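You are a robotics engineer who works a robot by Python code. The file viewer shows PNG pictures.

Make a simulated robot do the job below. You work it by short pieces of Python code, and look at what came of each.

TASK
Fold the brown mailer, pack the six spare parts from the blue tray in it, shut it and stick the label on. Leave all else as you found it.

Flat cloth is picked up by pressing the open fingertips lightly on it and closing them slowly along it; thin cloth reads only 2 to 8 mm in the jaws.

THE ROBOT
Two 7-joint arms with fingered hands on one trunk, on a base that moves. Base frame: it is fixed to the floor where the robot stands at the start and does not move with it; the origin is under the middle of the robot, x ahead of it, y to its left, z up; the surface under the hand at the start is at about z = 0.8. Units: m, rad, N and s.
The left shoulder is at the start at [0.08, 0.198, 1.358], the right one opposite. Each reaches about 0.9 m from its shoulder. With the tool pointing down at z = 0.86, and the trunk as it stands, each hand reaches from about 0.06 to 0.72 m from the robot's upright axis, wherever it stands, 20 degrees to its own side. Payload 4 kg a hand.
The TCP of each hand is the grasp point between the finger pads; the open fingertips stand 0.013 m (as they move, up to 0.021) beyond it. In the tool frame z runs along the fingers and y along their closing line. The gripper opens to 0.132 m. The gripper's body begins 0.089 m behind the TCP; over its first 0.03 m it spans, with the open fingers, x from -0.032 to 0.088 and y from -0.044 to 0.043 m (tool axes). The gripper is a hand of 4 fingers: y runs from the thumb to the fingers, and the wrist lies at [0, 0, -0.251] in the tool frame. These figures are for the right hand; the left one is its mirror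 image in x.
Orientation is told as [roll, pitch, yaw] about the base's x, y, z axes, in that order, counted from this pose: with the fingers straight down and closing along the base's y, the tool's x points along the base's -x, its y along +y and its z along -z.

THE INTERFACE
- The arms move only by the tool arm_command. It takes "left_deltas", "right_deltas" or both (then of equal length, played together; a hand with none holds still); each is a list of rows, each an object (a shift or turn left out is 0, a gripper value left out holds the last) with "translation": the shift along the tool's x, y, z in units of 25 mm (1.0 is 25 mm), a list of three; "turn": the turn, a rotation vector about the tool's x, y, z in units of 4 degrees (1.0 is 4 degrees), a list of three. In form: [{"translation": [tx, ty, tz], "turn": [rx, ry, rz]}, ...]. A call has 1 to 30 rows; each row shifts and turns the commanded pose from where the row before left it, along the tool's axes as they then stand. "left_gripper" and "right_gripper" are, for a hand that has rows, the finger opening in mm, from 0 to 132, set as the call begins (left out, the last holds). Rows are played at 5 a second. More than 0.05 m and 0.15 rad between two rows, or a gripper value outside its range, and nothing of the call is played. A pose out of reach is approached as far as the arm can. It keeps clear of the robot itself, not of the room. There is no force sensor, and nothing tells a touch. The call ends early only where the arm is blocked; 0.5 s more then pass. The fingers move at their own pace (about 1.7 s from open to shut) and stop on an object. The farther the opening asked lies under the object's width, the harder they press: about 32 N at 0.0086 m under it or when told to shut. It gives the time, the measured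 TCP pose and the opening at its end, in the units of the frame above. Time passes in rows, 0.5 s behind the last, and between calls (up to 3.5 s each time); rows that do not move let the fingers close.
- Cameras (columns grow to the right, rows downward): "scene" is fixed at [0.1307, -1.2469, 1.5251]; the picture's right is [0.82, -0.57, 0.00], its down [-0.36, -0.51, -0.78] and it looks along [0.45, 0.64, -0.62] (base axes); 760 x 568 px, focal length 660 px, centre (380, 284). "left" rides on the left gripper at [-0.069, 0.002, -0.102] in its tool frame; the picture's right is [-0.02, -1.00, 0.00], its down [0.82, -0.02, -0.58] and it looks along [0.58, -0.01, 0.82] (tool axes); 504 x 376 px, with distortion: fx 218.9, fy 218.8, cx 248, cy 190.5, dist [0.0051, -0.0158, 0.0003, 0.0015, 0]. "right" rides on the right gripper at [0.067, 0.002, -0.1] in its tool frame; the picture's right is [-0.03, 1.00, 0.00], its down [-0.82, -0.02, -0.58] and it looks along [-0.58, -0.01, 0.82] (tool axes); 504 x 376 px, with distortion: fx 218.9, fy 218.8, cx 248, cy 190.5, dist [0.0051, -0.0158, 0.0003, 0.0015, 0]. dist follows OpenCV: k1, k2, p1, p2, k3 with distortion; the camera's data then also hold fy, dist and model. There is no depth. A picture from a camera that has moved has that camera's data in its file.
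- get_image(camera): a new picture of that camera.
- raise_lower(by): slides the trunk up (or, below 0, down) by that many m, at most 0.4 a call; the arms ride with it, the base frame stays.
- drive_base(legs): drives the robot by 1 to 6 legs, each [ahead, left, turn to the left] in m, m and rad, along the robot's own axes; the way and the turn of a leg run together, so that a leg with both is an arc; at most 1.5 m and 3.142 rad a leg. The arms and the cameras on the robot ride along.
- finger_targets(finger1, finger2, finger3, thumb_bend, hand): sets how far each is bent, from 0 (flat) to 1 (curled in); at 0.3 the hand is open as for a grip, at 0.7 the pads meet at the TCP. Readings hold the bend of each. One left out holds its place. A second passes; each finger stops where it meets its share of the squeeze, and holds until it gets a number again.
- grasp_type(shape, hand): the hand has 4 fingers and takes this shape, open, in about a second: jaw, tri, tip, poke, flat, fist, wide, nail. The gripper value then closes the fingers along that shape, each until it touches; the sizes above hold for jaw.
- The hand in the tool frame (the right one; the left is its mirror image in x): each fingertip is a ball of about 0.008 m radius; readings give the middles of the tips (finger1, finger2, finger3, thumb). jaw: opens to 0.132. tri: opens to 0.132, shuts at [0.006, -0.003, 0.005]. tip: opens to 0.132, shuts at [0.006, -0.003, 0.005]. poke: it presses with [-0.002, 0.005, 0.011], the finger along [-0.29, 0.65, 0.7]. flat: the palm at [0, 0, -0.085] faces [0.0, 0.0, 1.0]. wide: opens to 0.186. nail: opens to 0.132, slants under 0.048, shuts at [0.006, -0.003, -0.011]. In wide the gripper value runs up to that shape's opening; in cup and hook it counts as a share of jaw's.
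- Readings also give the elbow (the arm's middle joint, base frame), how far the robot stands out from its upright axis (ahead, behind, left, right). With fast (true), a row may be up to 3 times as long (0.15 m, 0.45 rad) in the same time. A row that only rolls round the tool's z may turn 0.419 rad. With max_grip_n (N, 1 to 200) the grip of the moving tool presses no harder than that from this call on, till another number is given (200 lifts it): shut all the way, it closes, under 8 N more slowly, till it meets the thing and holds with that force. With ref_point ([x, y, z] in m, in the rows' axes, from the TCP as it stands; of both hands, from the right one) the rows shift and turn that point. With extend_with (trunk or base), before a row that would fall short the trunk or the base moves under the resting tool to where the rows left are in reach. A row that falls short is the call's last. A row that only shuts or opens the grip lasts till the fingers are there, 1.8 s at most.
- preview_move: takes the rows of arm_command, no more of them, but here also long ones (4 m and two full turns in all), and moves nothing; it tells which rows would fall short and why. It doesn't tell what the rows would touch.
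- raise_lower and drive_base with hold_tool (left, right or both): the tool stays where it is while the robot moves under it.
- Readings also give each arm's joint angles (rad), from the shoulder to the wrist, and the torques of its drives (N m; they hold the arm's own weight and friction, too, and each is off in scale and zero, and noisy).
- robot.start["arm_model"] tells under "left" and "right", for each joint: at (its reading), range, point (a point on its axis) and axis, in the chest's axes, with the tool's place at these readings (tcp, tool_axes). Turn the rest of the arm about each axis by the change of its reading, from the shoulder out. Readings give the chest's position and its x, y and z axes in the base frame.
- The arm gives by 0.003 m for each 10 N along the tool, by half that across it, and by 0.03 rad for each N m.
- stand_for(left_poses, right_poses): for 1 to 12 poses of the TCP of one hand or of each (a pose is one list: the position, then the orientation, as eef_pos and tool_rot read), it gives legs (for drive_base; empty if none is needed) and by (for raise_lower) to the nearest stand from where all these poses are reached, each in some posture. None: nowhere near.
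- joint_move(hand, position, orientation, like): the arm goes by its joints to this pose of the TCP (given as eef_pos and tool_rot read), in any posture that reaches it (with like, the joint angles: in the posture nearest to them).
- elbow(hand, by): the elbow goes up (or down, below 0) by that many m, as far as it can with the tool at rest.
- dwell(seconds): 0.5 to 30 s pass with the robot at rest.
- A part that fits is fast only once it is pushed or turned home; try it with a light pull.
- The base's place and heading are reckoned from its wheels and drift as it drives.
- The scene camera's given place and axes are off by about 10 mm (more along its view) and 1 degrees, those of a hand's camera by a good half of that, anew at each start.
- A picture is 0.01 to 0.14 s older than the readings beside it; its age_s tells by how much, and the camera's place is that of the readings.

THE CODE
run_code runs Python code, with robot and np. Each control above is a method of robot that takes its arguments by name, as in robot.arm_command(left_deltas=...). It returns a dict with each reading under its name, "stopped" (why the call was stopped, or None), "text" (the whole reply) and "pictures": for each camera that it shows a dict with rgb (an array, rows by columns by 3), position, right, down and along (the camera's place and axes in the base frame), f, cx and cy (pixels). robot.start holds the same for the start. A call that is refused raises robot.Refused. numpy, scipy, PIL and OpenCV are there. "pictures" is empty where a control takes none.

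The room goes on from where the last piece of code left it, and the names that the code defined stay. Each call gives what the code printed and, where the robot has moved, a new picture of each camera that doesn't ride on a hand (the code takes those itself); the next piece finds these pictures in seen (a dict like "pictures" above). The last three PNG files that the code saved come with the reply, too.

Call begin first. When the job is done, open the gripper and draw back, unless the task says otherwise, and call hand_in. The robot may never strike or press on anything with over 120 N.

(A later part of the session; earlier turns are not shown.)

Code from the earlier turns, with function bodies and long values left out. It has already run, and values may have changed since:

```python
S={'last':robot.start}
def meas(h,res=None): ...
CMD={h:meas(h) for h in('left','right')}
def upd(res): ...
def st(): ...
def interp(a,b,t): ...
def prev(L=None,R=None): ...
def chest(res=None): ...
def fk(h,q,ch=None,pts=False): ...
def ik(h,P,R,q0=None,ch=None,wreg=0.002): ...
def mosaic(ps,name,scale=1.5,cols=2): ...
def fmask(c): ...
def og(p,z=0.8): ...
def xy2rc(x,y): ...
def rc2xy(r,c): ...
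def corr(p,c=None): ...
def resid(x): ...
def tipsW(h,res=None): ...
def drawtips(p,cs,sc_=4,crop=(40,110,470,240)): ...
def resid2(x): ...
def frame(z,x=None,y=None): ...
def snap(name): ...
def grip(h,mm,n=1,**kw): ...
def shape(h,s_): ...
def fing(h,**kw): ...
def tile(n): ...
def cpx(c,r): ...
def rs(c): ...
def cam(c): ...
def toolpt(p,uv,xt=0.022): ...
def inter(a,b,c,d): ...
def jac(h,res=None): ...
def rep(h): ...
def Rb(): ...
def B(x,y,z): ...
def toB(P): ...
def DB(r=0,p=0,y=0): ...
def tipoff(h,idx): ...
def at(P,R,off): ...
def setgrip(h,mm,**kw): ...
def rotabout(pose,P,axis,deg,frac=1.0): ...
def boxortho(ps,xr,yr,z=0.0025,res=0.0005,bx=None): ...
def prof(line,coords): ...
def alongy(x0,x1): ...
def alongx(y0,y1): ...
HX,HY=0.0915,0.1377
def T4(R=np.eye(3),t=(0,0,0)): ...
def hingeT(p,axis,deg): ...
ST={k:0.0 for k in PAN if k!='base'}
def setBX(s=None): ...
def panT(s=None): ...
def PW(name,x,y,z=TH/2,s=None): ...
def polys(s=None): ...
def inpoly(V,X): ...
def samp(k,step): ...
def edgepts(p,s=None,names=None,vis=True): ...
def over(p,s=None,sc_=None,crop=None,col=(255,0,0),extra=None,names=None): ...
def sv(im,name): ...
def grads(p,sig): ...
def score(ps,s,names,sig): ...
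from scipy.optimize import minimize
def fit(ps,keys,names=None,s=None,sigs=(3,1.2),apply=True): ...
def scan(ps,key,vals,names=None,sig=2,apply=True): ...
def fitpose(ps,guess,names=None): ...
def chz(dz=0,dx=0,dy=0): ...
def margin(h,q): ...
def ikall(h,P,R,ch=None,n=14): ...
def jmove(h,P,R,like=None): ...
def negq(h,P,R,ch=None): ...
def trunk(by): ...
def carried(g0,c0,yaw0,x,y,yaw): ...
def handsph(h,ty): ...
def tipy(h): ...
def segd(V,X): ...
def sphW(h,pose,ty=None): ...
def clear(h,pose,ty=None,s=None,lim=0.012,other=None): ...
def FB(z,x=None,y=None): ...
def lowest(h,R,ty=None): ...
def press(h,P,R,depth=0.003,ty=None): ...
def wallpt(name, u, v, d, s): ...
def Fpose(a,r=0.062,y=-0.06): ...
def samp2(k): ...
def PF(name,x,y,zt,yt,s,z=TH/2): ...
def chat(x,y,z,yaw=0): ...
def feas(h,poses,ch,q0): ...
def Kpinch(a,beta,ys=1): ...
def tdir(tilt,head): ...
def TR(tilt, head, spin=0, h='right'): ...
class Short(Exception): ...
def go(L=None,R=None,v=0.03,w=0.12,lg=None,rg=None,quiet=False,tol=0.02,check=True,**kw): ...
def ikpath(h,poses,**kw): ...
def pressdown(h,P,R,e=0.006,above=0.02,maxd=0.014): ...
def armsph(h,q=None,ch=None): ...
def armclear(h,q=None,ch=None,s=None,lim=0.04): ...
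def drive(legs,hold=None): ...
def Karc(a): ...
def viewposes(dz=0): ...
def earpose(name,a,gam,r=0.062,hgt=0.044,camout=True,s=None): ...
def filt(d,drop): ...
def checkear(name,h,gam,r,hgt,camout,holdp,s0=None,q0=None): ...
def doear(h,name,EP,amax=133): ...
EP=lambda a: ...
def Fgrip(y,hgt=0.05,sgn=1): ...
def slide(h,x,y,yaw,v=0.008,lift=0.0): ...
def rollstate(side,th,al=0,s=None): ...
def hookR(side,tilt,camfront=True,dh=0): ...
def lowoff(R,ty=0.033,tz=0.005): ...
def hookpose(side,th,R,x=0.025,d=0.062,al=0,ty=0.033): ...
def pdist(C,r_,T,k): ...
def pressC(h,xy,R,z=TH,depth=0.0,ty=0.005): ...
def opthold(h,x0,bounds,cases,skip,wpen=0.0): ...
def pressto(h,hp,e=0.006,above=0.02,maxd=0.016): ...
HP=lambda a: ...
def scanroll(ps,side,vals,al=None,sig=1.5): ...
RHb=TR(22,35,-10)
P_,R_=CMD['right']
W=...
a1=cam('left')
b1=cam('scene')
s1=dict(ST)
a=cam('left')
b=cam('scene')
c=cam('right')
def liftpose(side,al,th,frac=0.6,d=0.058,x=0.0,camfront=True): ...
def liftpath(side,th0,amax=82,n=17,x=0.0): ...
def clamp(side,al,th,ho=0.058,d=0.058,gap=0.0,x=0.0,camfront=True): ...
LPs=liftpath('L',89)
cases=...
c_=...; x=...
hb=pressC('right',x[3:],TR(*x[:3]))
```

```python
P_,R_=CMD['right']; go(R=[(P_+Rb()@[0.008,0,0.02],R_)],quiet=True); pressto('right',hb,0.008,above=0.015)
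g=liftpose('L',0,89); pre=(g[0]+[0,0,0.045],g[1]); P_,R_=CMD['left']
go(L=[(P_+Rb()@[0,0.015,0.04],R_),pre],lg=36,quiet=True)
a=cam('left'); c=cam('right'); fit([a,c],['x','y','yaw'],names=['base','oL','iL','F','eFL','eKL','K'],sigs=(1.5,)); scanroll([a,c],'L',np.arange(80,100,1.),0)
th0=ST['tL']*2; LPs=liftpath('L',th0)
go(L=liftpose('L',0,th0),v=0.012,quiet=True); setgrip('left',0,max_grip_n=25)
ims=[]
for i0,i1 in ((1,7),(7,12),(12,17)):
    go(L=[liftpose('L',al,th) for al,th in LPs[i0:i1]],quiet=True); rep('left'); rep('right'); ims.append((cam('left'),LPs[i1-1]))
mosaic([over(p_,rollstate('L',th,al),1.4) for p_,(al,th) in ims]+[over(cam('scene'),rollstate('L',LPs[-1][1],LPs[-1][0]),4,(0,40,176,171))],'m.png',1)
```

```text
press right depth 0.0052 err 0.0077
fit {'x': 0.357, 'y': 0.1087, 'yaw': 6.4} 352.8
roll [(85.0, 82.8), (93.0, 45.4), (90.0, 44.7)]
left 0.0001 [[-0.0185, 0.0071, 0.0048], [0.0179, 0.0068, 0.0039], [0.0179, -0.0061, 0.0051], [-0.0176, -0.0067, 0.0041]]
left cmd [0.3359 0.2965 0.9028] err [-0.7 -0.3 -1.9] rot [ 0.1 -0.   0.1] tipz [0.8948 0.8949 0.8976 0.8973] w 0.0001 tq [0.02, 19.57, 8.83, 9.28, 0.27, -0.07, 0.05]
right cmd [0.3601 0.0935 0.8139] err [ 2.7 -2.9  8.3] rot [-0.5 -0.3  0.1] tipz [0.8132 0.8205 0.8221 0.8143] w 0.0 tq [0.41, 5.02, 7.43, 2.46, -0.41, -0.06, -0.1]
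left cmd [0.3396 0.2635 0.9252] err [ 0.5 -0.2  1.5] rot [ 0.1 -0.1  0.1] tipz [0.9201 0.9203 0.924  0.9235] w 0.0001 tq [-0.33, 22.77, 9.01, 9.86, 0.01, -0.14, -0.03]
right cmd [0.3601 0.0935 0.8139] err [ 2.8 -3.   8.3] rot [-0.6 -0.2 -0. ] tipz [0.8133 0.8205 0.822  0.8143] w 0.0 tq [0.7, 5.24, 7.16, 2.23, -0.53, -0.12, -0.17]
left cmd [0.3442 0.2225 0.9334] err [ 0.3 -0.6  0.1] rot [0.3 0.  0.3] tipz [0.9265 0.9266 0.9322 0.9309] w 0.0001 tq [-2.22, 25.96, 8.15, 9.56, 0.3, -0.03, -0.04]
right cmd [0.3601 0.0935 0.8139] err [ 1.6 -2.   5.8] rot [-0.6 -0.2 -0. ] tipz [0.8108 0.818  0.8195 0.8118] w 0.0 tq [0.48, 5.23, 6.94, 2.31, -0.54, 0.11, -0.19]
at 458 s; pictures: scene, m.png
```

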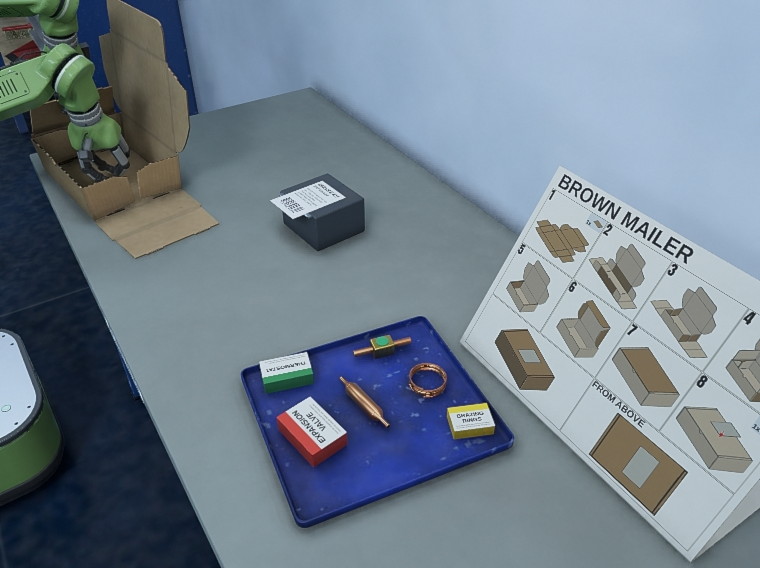

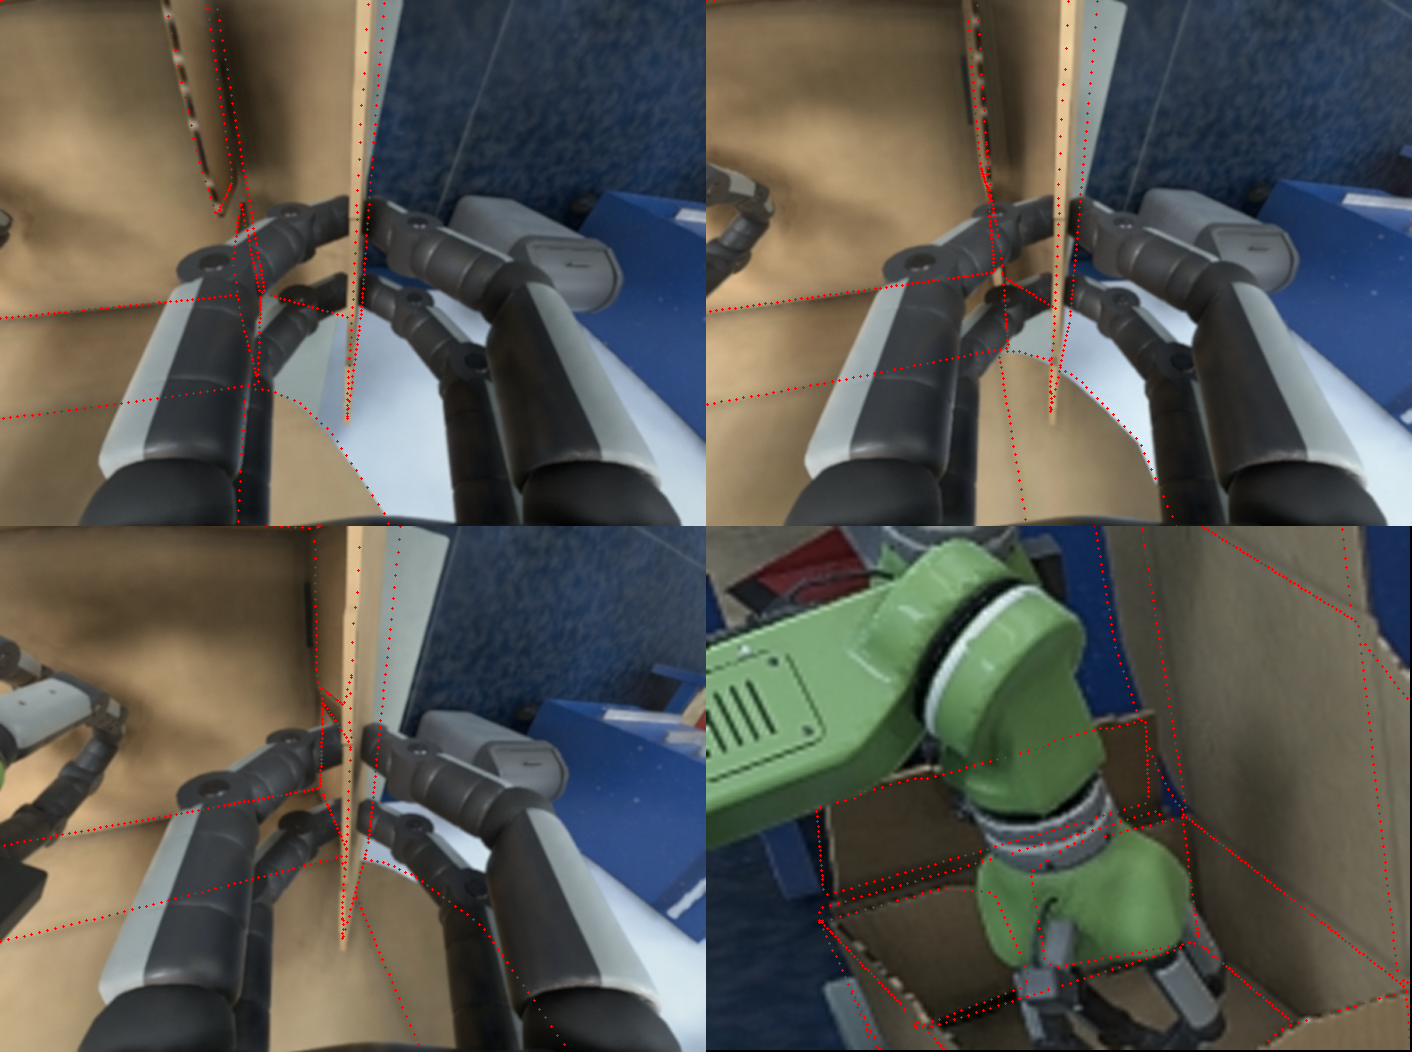

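```python
go(L=[liftpose('L',al,th) for al,th in zip(np.linspace(82,40,8)[1:],np.linspace(42,80,8)[1:])],quiet=True)
setgrip('left',60); a1=cam('left')
P_,R_=CMD['left']; go(L=[(P_-R_[:,2]*0.035,R_),(P_-R_[:,2]*0.035+Rb()@[0,0.06,0.01],hookR('L',10))],quiet=True)
a=cam('left'); c=cam('right'); b=cam('scene')
def fitroll(ps,side,als,ths,sig=1.5):
    best=max((score(ps,rollstate(side,th,al),['o'+side,'i'+side],sig),al,th) for al in als for th in ths)
    f=lambda x:-score(ps,rollstate(side,x[1],x[0]),['o'+side,'i'+side],1.2)
    r=minimize(f,best[1:],method='Nelder-Mead',options=dict(initial_simplex=np.array(best[1:])+np.array([[0,0],[2,0],[0,2.]]),xatol=0.2,fatol=0.1))
    print('al,th',np.round(r.x,1),round(-r.fun,1)); ST.update(rollstate(side,float(r.x[1]),float(r.x[0])))
fitroll([a,c,a1],'L',np.arange(28,56,3.),np.arange(60,100,3.))
WOFF=np.zeros(3)
def regscene(b,names=None):
    # shift the scene camera so that it agrees with the present box fit (odometry drift)
    global WOFF
    s_=fit([b],['x','y','yaw'],names=names,apply=False); d=np.array([ST['x']-s_['x'],ST['y']-s_['y'],0]); WOFF=WOFF+d; print('scene offset',np.round(WOFF,4))
_cam2=cam
def cam(c):
    p=_cam2(c)
    if c=='scene': p['position']=p['position']+WOFF
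    return p
regscene(b); b=cam('scene')
mosaic([over(a,None,1.4),over(c,None,1.4),over(a1,None,1.4),over(b,None,4,(0,60,176,191))],'m.png',1)
```

```text
left 0.0596 [[-0.0179, 0.0375, 0.0054], [0.018, 0.0379, 0.0048], [0.0183, -0.0375, 0.0046], [-0.0172, -0.0385, 0.0048]]
al,th [43.5 73.1] 199.8
fit {'x': 0.3634, 'y': 0.1074, 'yaw': 6.8} 493.3
scene offset [-0.0064  0.0013  0.    ]
at 465 s; pictures: scene, m.png
```

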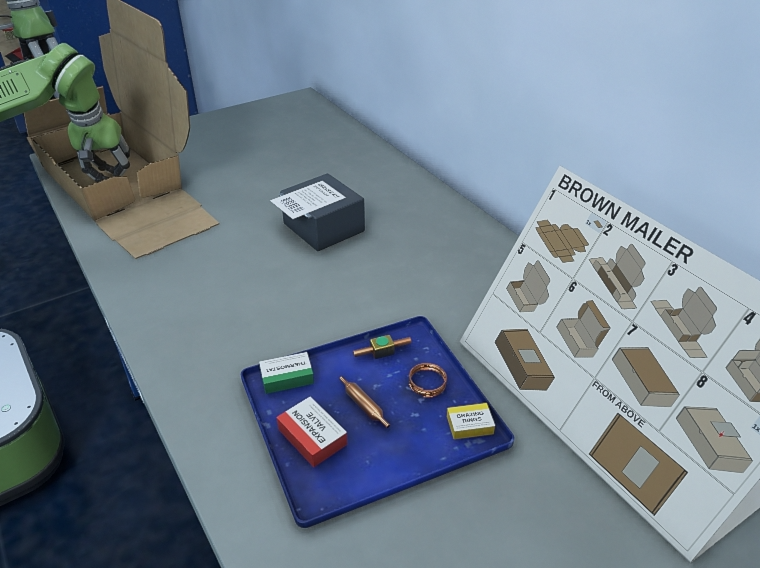

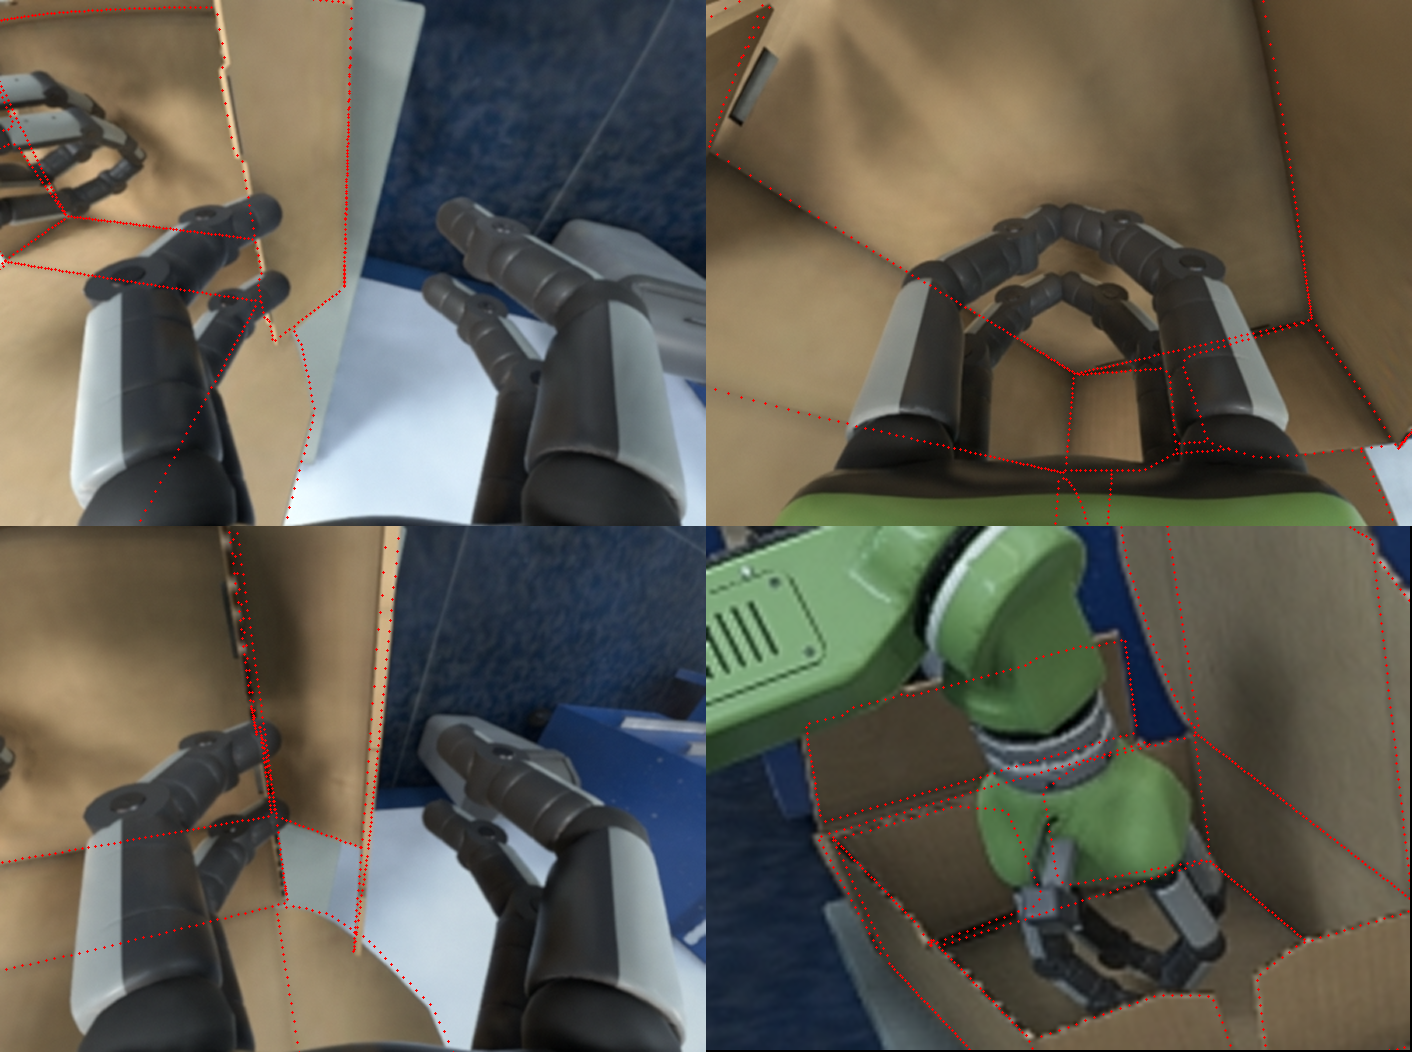

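```python
def assertclear(h,poses,ty,s=None,allow=(),lim=0.002,other=None):
    bad=[]
    for i,p_ in enumerate(poses):
        for k,v in clear(h,p_,ty,s[i] if isinstance(s,list) else s,other=other).items():
            if k not in allow and float(v.split()[-1])<lim*1000: bad.append((i,k,v))
    if bad: raise Short('clearance %s'%bad)
def dense(a,b,n=6): return [interp(a,b,t) for t in np.linspace(0,1,n)]
def cup(side,al,th,ty,ho=0.06,d=0.058,gap=0.006,dt=0):
    # outer tips on the outer wall, given half opening ty
    p_,t_,tl=clamp(side,al,th,ho,d,gap); R=hookR(side,tl+dt); sy=1 if side=='L' else -1
    Po=PW('o'+side,0,sy*(HY+ho),-0.008,rollstate(side,th,al)); return at(Po,R,np.array([0,-np.sign((Rb().T@R)[2,1]-sy*(Rb().T@R)[1,1])*ty,0.005]))
al0=ST['oL']; th0=ST['tL']*2
print(clamp('L',al0,th0,0.06,0.058,0.006)[1:])
TY=0.050
ps=[cup('L',al,th0,TY) for al in (al0-8,al0,60,75,90)]
pre=(ps[0][0]-ps[0][1][:,2]*0.045,ps[0][1])
for p_,al in zip([pre]+ps,(al0,al0,al0,60,75,90)): print(round(al),clear('left',p_,TY,rollstate('L',th0,al),other=(meas('right'),None)))
mid=(B(0,0.30,0.15),hookR('L',50))
print(clear('left',mid,TY)); t=prev(L=[mid,pre]+ps)
```

```text
(np.float64(0.04239891457314432), np.float64(86.96756226660516))
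44 {}
44 {'oL': 'f2T 8', 'table': 'f3m 10'}
44 {'oL': 'f3T -0', 'tL': 'f2d 11', 'iL': 'f0T 11'}
60 {'oL': 'f2T -0', 'tL': 'f2d 11', 'iL': 'f0T 11'}
75 {'oL': 'f3T -0', 'tL': 'f2d 11', 'iL': 'f0T 11'}
90 {'oL': 'f2T -0', 'tL': 'f2d 11', 'iL': 'f0T 11', 'eFL': 'f3T 5', 'eKL': 'f2T 2'}
{}
every row is in reach
left fingertips at the last pose, as now bent (base frame): [[0.33, 0.185, 0.918], [0.366, 0.189, 0.918], [0.36, 0.247, 0.869], [0.324, 0.243, 0.869]]
at 465 s; pictures: scene
```

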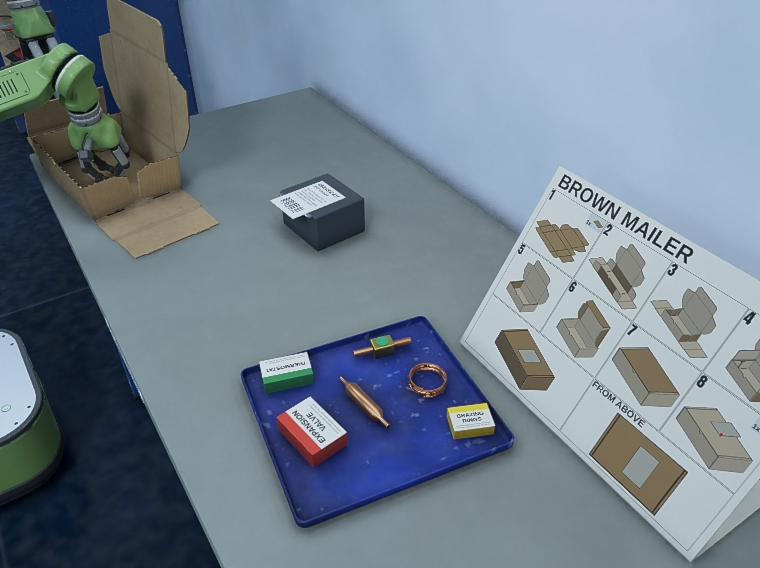

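```python
p0=cup('L',al0-5,th0,TY); pre=(p0[0]-p0[1][:,2]*0.045,p0[1])
go(L=[mid,pre],lg=84,quiet=True); upd(robot.dwell(seconds=0.5)); print(S['last']['left_fingertips'])
go(L=p0,v=0.012,quiet=True); a0=cam('left')
go(L=[cup('L',al,th0,TY) for al in np.linspace(al0,89,11)],quiet=True); rep('left'); rep('right'); a=cam('left'); c=cam('right'); b=cam('scene')
s0=dict(ST); fitroll([a,b,c],'L',np.arange(82,95,2.),np.arange(65,85,2.))
mosaic([over(a0,s0,1.4),over(a,None,1.4),over(c,None,1.4),over(b,None,4,(0,60,176,191))],'m.png',1)
```

```text
[[-0.0181, 0.05, 0.0046], [0.0182, 0.0503, 0.0047], [0.0186, -0.0494, 0.0049], [-0.0175, -0.0498, 0.0054]]
left cmd [0.3443 0.2218 0.8979] err [ 2.2  0.2 -0.7] rot [ 0.2 -0.3  0.1] tipz [0.9267 0.927  0.861  0.8597] w 0.0839 tq [0.54, 15.69, 8.38, 9.81, 0.83, 0.47, 0.04]
right cmd [0.3601 0.0935 0.8139] err [ 1.8 -2.1  5.8] rot [-0.5 -0.1 -0.1] tipz [0.8107 0.818  0.8195 0.8118] w 0.0 tq [0.42, 4.59, 6.2, 1.92, -0.38, -0.26, -0.07]
al,th [88.9 67. ] 187.6
at 472 s; pictures: scene, m.png
```

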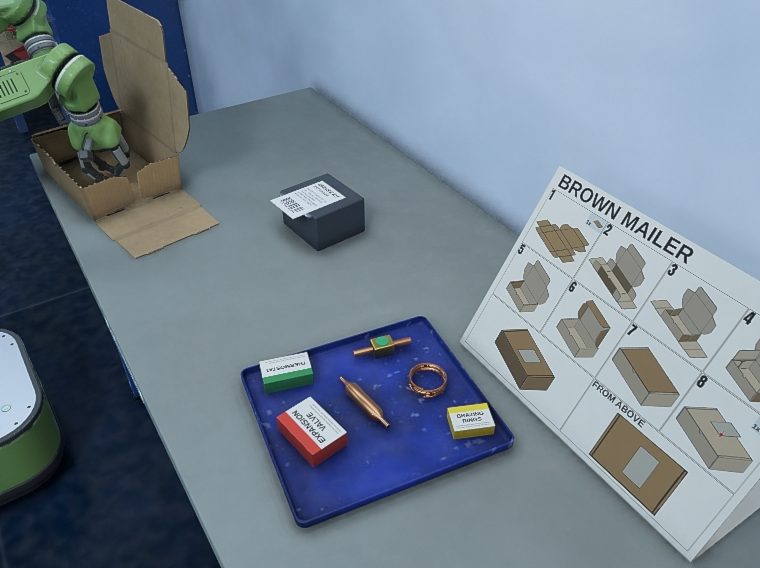

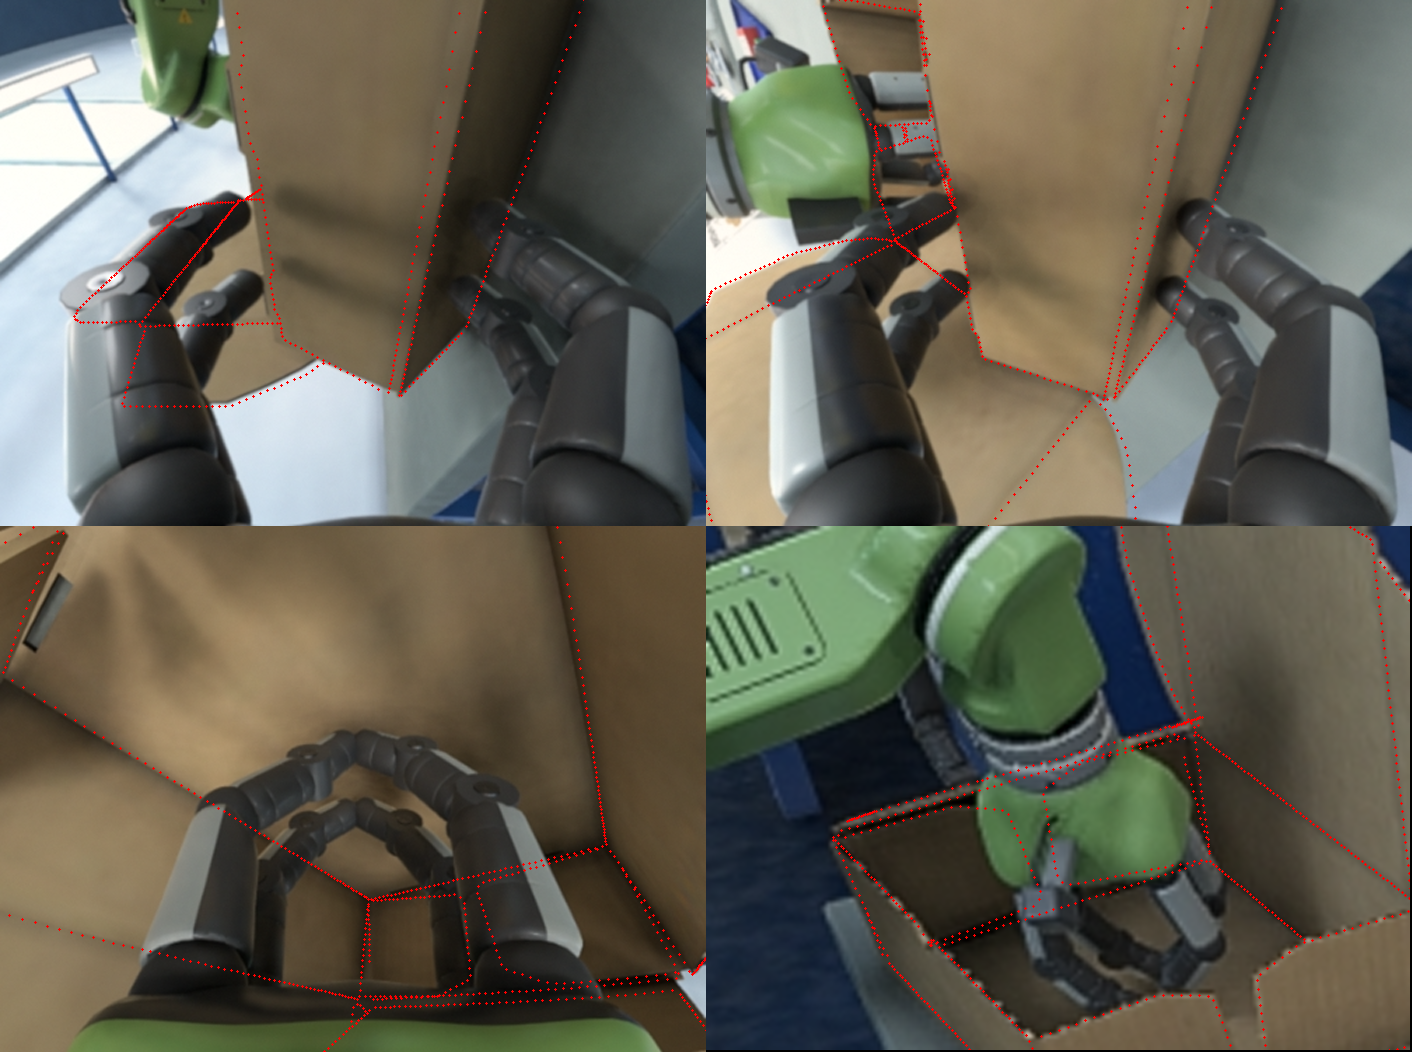

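```python
def rollstep(side,th,d=0.056,al=90):
    sy=1 if side=='L' else -1; zi=toB(PW('i'+side,0,sy*(0.2227+d),-0.008,rollstate(side,th,al)))[2]
    ho=min(0.06,zi-0.00125); p_,ty,tl=clamp(side,al,th,ho,d); return p_,ty,tl
def rollin(side,ths,dd=None,**kw):
    h='left' if side=='L' else 'right'; key='L' if side=='L' else 'R'; o='right' if side=='L' else 'left'
    for th in ths:
        d=np.interp(th,[120,170],[0.056,0.05]) if dd is None else dd
        p_,ty,tl=rollstep(side,th,d); op=max(0,(2*ty-0.016)*1000)
        go(**{key:p_},v=0.008,w=0.08,quiet=True); grip(h,op,**kw); upd(robot.dwell(seconds=0.5))
        T=toB(tipsW(h)); print(th,'op',round(op,1),S['last'][h+'_grip_width'],'tilt',round(tl),'err',np.round((meas(h)[0]-CMD[h][0])*1000,1),'tips yz',np.round(T[[0,1,2,3]][:,1:],3).tolist())
for th in (80,100,120,140,160,180):
    p_,ty,tl=rollstep('L',th); print(th,round(ty*2-0.016,3),round(tl),filt(clear('left',p_,ty,rollstate('L',th,90),other=(meas('right'),None)),['oL','iL']),armclear('left',ik('left',*p_)[0],s=rollstate('L',th,90)))
rollin('L',(70,85,100,115),max_grip_n=25)
a=cam('left'); c=cam('right'); b=cam('scene'); fitroll([a,b,c],'L',np.arange(84,95,2.),np.arange(100,130,2.))
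mosaic([over(a,None,1.4),over(c,None,1.4),over(b,None,4,(0,60,176,191))],'m.png',1)
```

```text
80 0.063 32 {'tL': 'f2T 11', 'eFL': 'f3T 5', 'eKL': 'f2T 2'} {}
100 0.059 17 {'tL': 'f2d 10', 'eFL': 'f3T 5', 'eKL': 'f2T 2'} {}
120 0.052 1 {'tL': 'f3d 8', 'eFL': 'f3T 5', 'eKL': 'f2T 3'} {}
140 0.043 0 {'eFL': 'f3T 5', 'eKL': 'f2T 3'} {}
160 0.028 0 {'eFL': 'f3T 5', 'eKL': 'f2T 3'} {}
180 0.009 0 {'eFL': 'f0T 2', 'eKL': 'f2T 3'} {}
70 op 65.2 0.0463 tilt 39 err [ 2.  -0.3  0.3] tips yz [[0.093, 0.106], [0.093, 0.105], [0.139, 0.068], [0.138, 0.067]]
85 op 62.4 0.0632 tilt 28 err [ 0.3 -1.4  0.3] tips yz [[0.075, 0.099], [0.076, 0.099], [0.145, 0.062], [0.145, 0.061]]
100 op 58.6 0.059 tilt 17 err [-1.5 -2.8 -0.7] tips yz [[0.073, 0.082], [0.072, 0.082], [0.145, 0.06], [0.144, 0.06]]
115 op 54.1 0.0545 tilt 5 err [ 0.3 -3.  -1.2] tips yz [[0.073, 0.066], [0.073, 0.067], [0.143, 0.06], [0.145, 0.06]]
al,th [ 92.1 115.2] 165.6
at 484 s; pictures: scene, m.png
```

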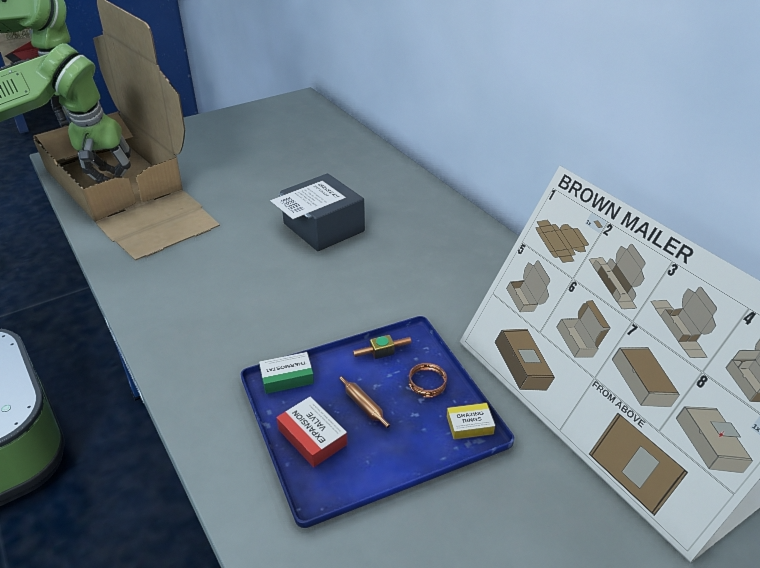

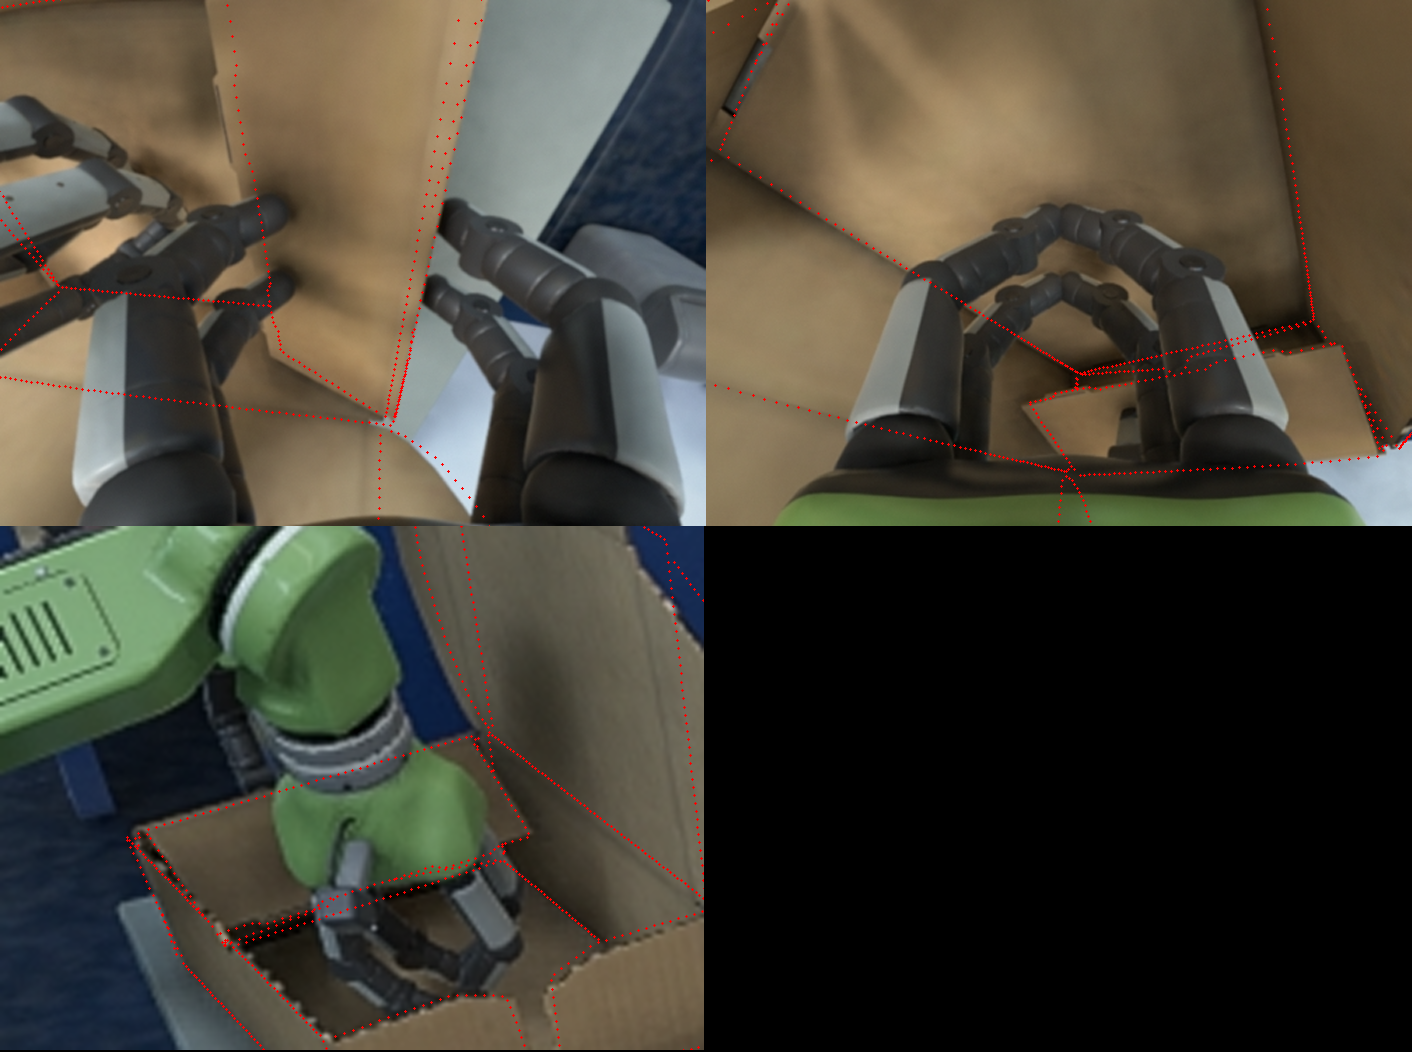

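```python
ST.update(K=87,F=87,oL=90)
fit([a,c],['x','y','yaw','F','K'],names=['base','F','K','eFR','eKR','oL','iL','lid','dL'],sigs=(2,1.2)); fitroll([a,c],'L',np.arange(84,95,2.),np.arange(104,130,2.))
rollin('L',(128,140,152))
a=cam('left'); c=cam('right'); b=cam('scene'); fitroll([a,b,c],'L',np.arange(84,95,2.),np.arange(140,165,2.))
mosaic([over(a,None,1.4),over(c,None,1.4),over(b,None,4,(0,60,176,191))],'m.png',1)
```

```text
fit {'x': 0.3598, 'y': 0.1056, 'yaw': 6.5, 'F': 85.9, 'K': 88.4} 276.0
al,th [ 89.8 115.8] 131.8
128 op 48.6 0.0488 tilt 0 err [-0.5 -2.  -0. ] tips yz [[0.082, 0.057], [0.083, 0.056], [0.144, 0.056], [0.146, 0.056]]
140 op 41.4 0.0435 tilt 0 err [ 0.7 -2.7  1. ] tips yz [[0.088, 0.048], [0.087, 0.048], [0.144, 0.048], [0.145, 0.047]]
152 op 32.7 0.0364 tilt 0 err [ 1.1 -3.2  0.1] tips yz [[0.095, 0.04], [0.095, 0.039], [0.144, 0.04], [0.144, 0.04]]
al,th [ 90.2 145.2] 197.5
at 492 s; pictures: scene, m.png
```

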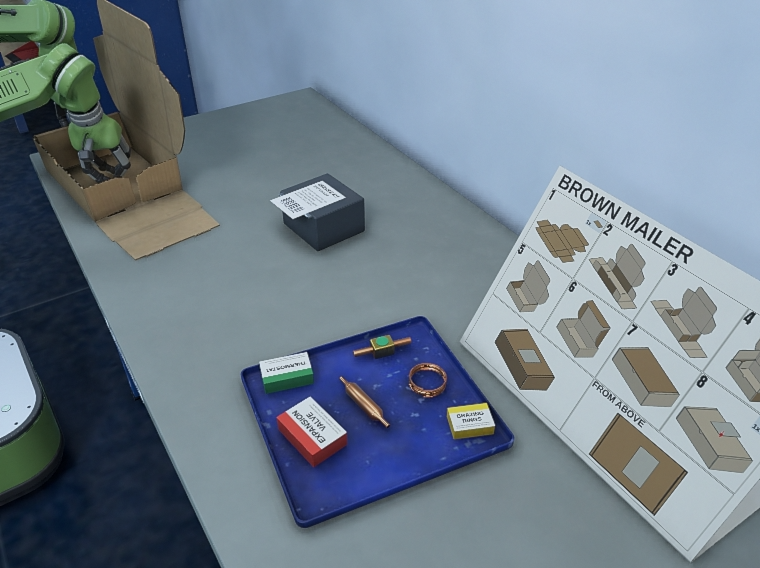

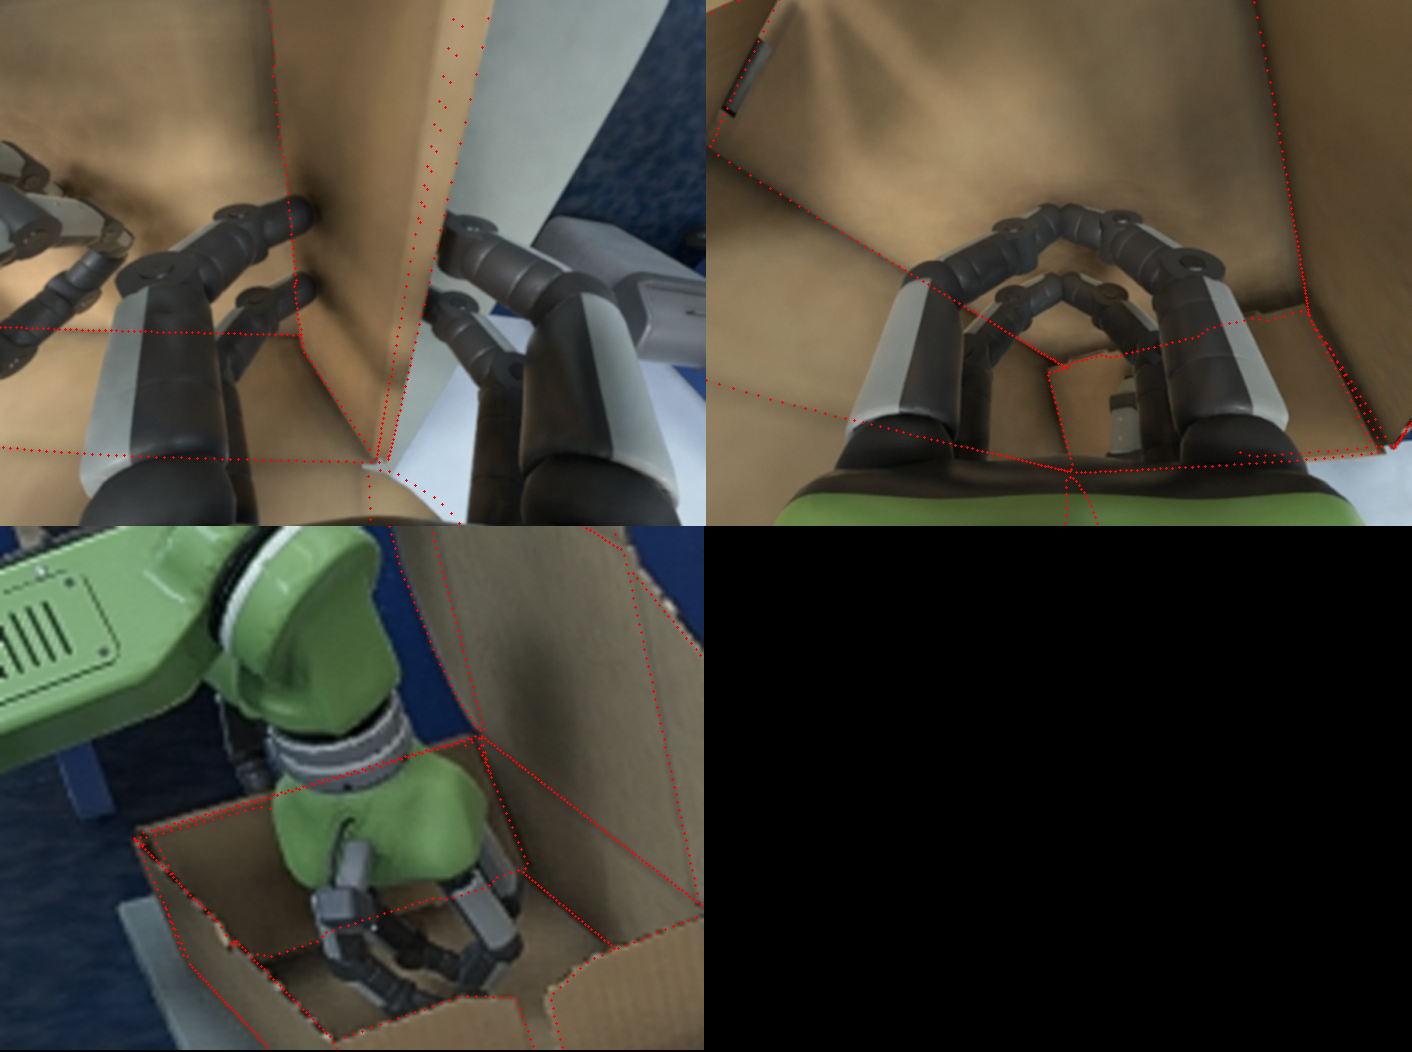

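```python
rollin('L',(163,172,180),max_grip_n=35); rep('left')
a0=cam('left'); c0=cam('right')
setgrip('left',0,max_grip_n=35); rep('left')
a=cam('left'); c=cam('right'); b=cam('scene'); ST.update(rollstate('L',180,90))
mosaic([over(a,None,1.4),over(c,None,1.4),over(b,None,4,(0,60,176,191),col=None),over(c,None,4,(250,180,426,311),col=None)],'m.png',1)
```

```text
163 op 23.9 0.0274 tilt 0 err [-0.5 -0.7 -0.8] tips yz [[0.109, 0.035], [0.109, 0.036], [0.145, 0.035], [0.145, 0.034]]
172 op 16.4 0.0177 tilt 0 err [ 0.6 -1.3  0.4] tips yz [[0.12, 0.035], [0.12, 0.034], [0.141, 0.034], [0.14, 0.036]]
180 op 9.5 0.0127 tilt 0 err [ 1.6 -1.5 -0.8] tips yz [[0.121, 0.031], [0.121, 0.031], [0.142, 0.031], [0.142, 0.03]]
left cmd [0.3446 0.239  0.8342] err [ 1.6 -1.5 -0.8] rot [-0. -0.  0.] tipz [0.8308 0.8309 0.831  0.8305] w 0.0127 tq [2.34, 21.92, 9.0, 9.72, -0.61, -0.66, -0.04]
left 0.0134 [[-0.0181, 0.0096, 0.0022], [0.0179, 0.0106, 0.0025], [0.0176, -0.0074, 0.0025], [-0.0182, -0.0081, 0.0025]]
left cmd [0.3446 0.239  0.8342] err [ 1.2 -3.5 -1.7] rot [-0. -0.  0.] tipz [0.8304 0.8301 0.8301 0.8301] w 0.0134 tq [2.32, 23.0, 9.47, 10.42, -0.57, -0.67, -0.02]
at 502 s; pictures: scene, m.png
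```

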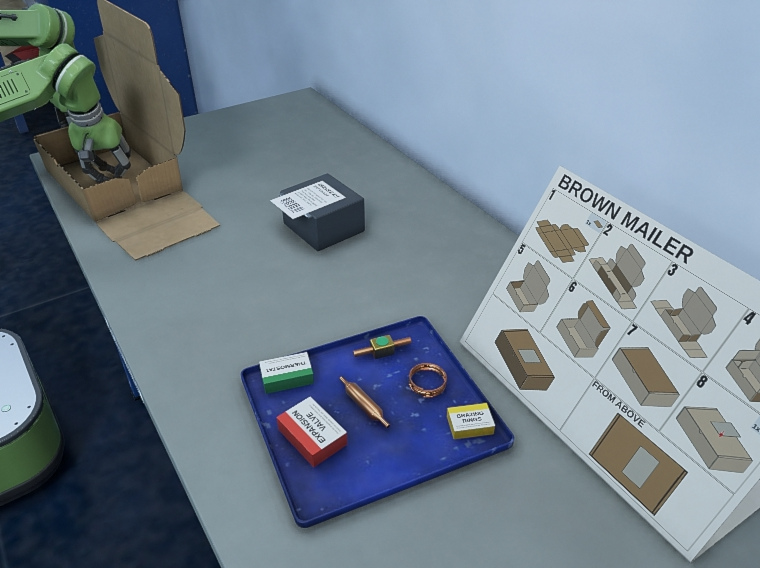

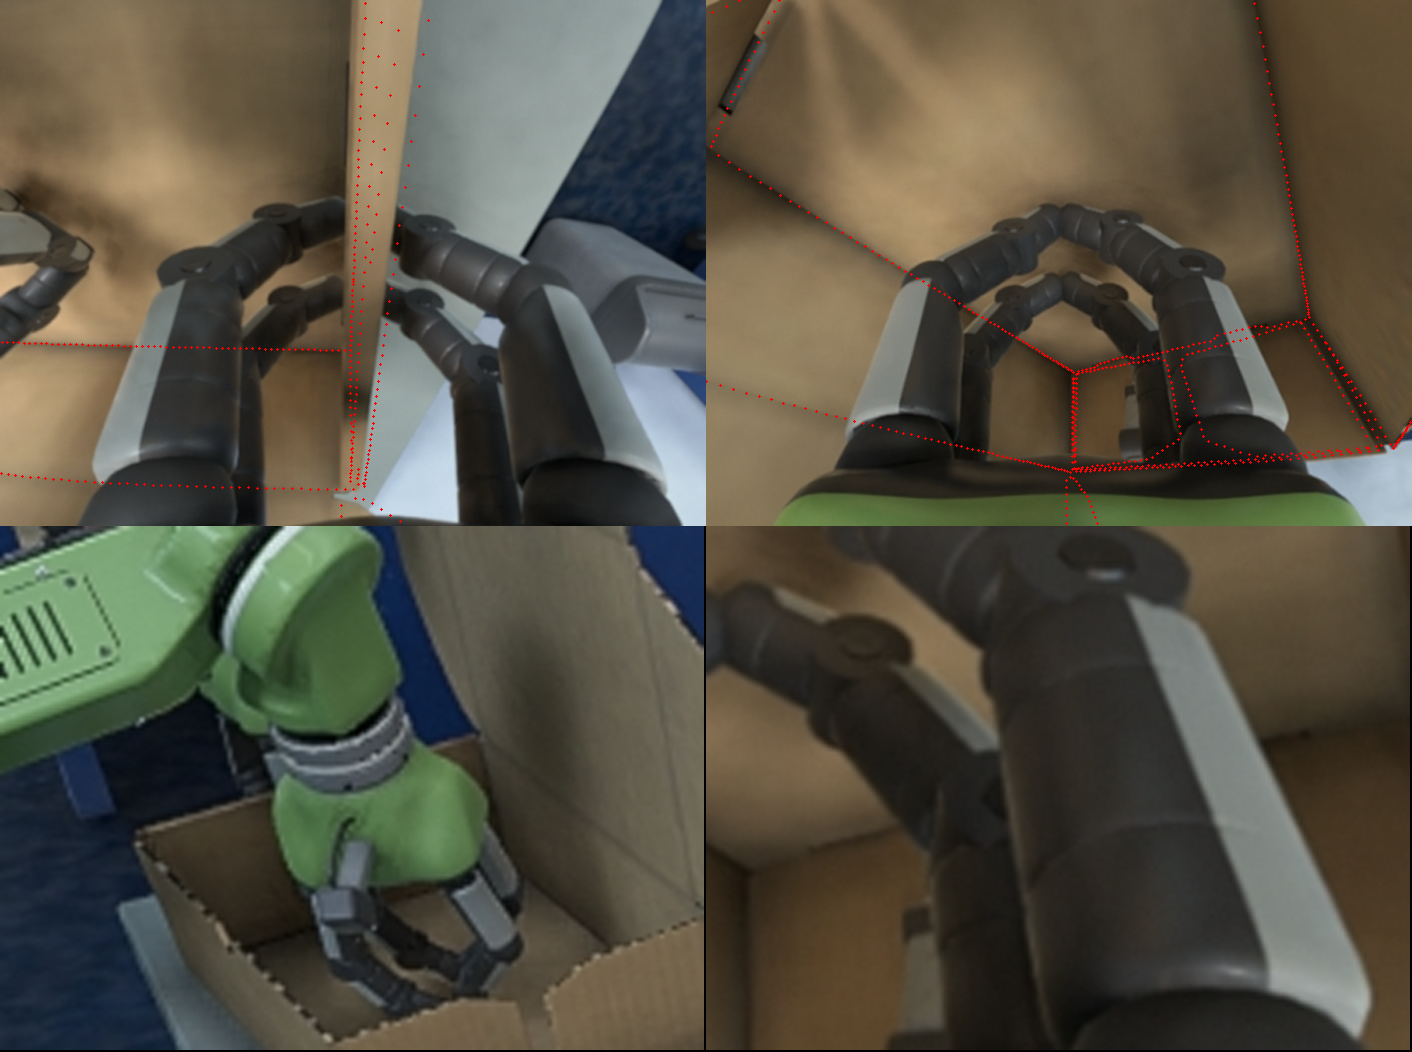

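```python
setgrip('left',30); a0=cam('left')
setgrip('left',50); a=cam('left'); c=cam('right'); b=cam('scene')
mosaic([over(a0,None,1.4,col=None),over(a,None,1.4),over(b,None,4,(0,60,176,191),col=None),over(c,None,1.4,col=None)],'m.png',1)
```

```text
left 0.0306 [[-0.0176, 0.0222, 0.0044], [0.0186, 0.0218, 0.0048], [0.0173, -0.0226, 0.0047], [-0.0181, -0.0232, 0.0059]]
left 0.0506 [[-0.0179, 0.0329, 0.0044], [0.0183, 0.033, 0.005], [0.0185, -0.0333, 0.005], [-0.0188, -0.0332, 0.0054]]
at 506 s; pictures: scene, m.png
```

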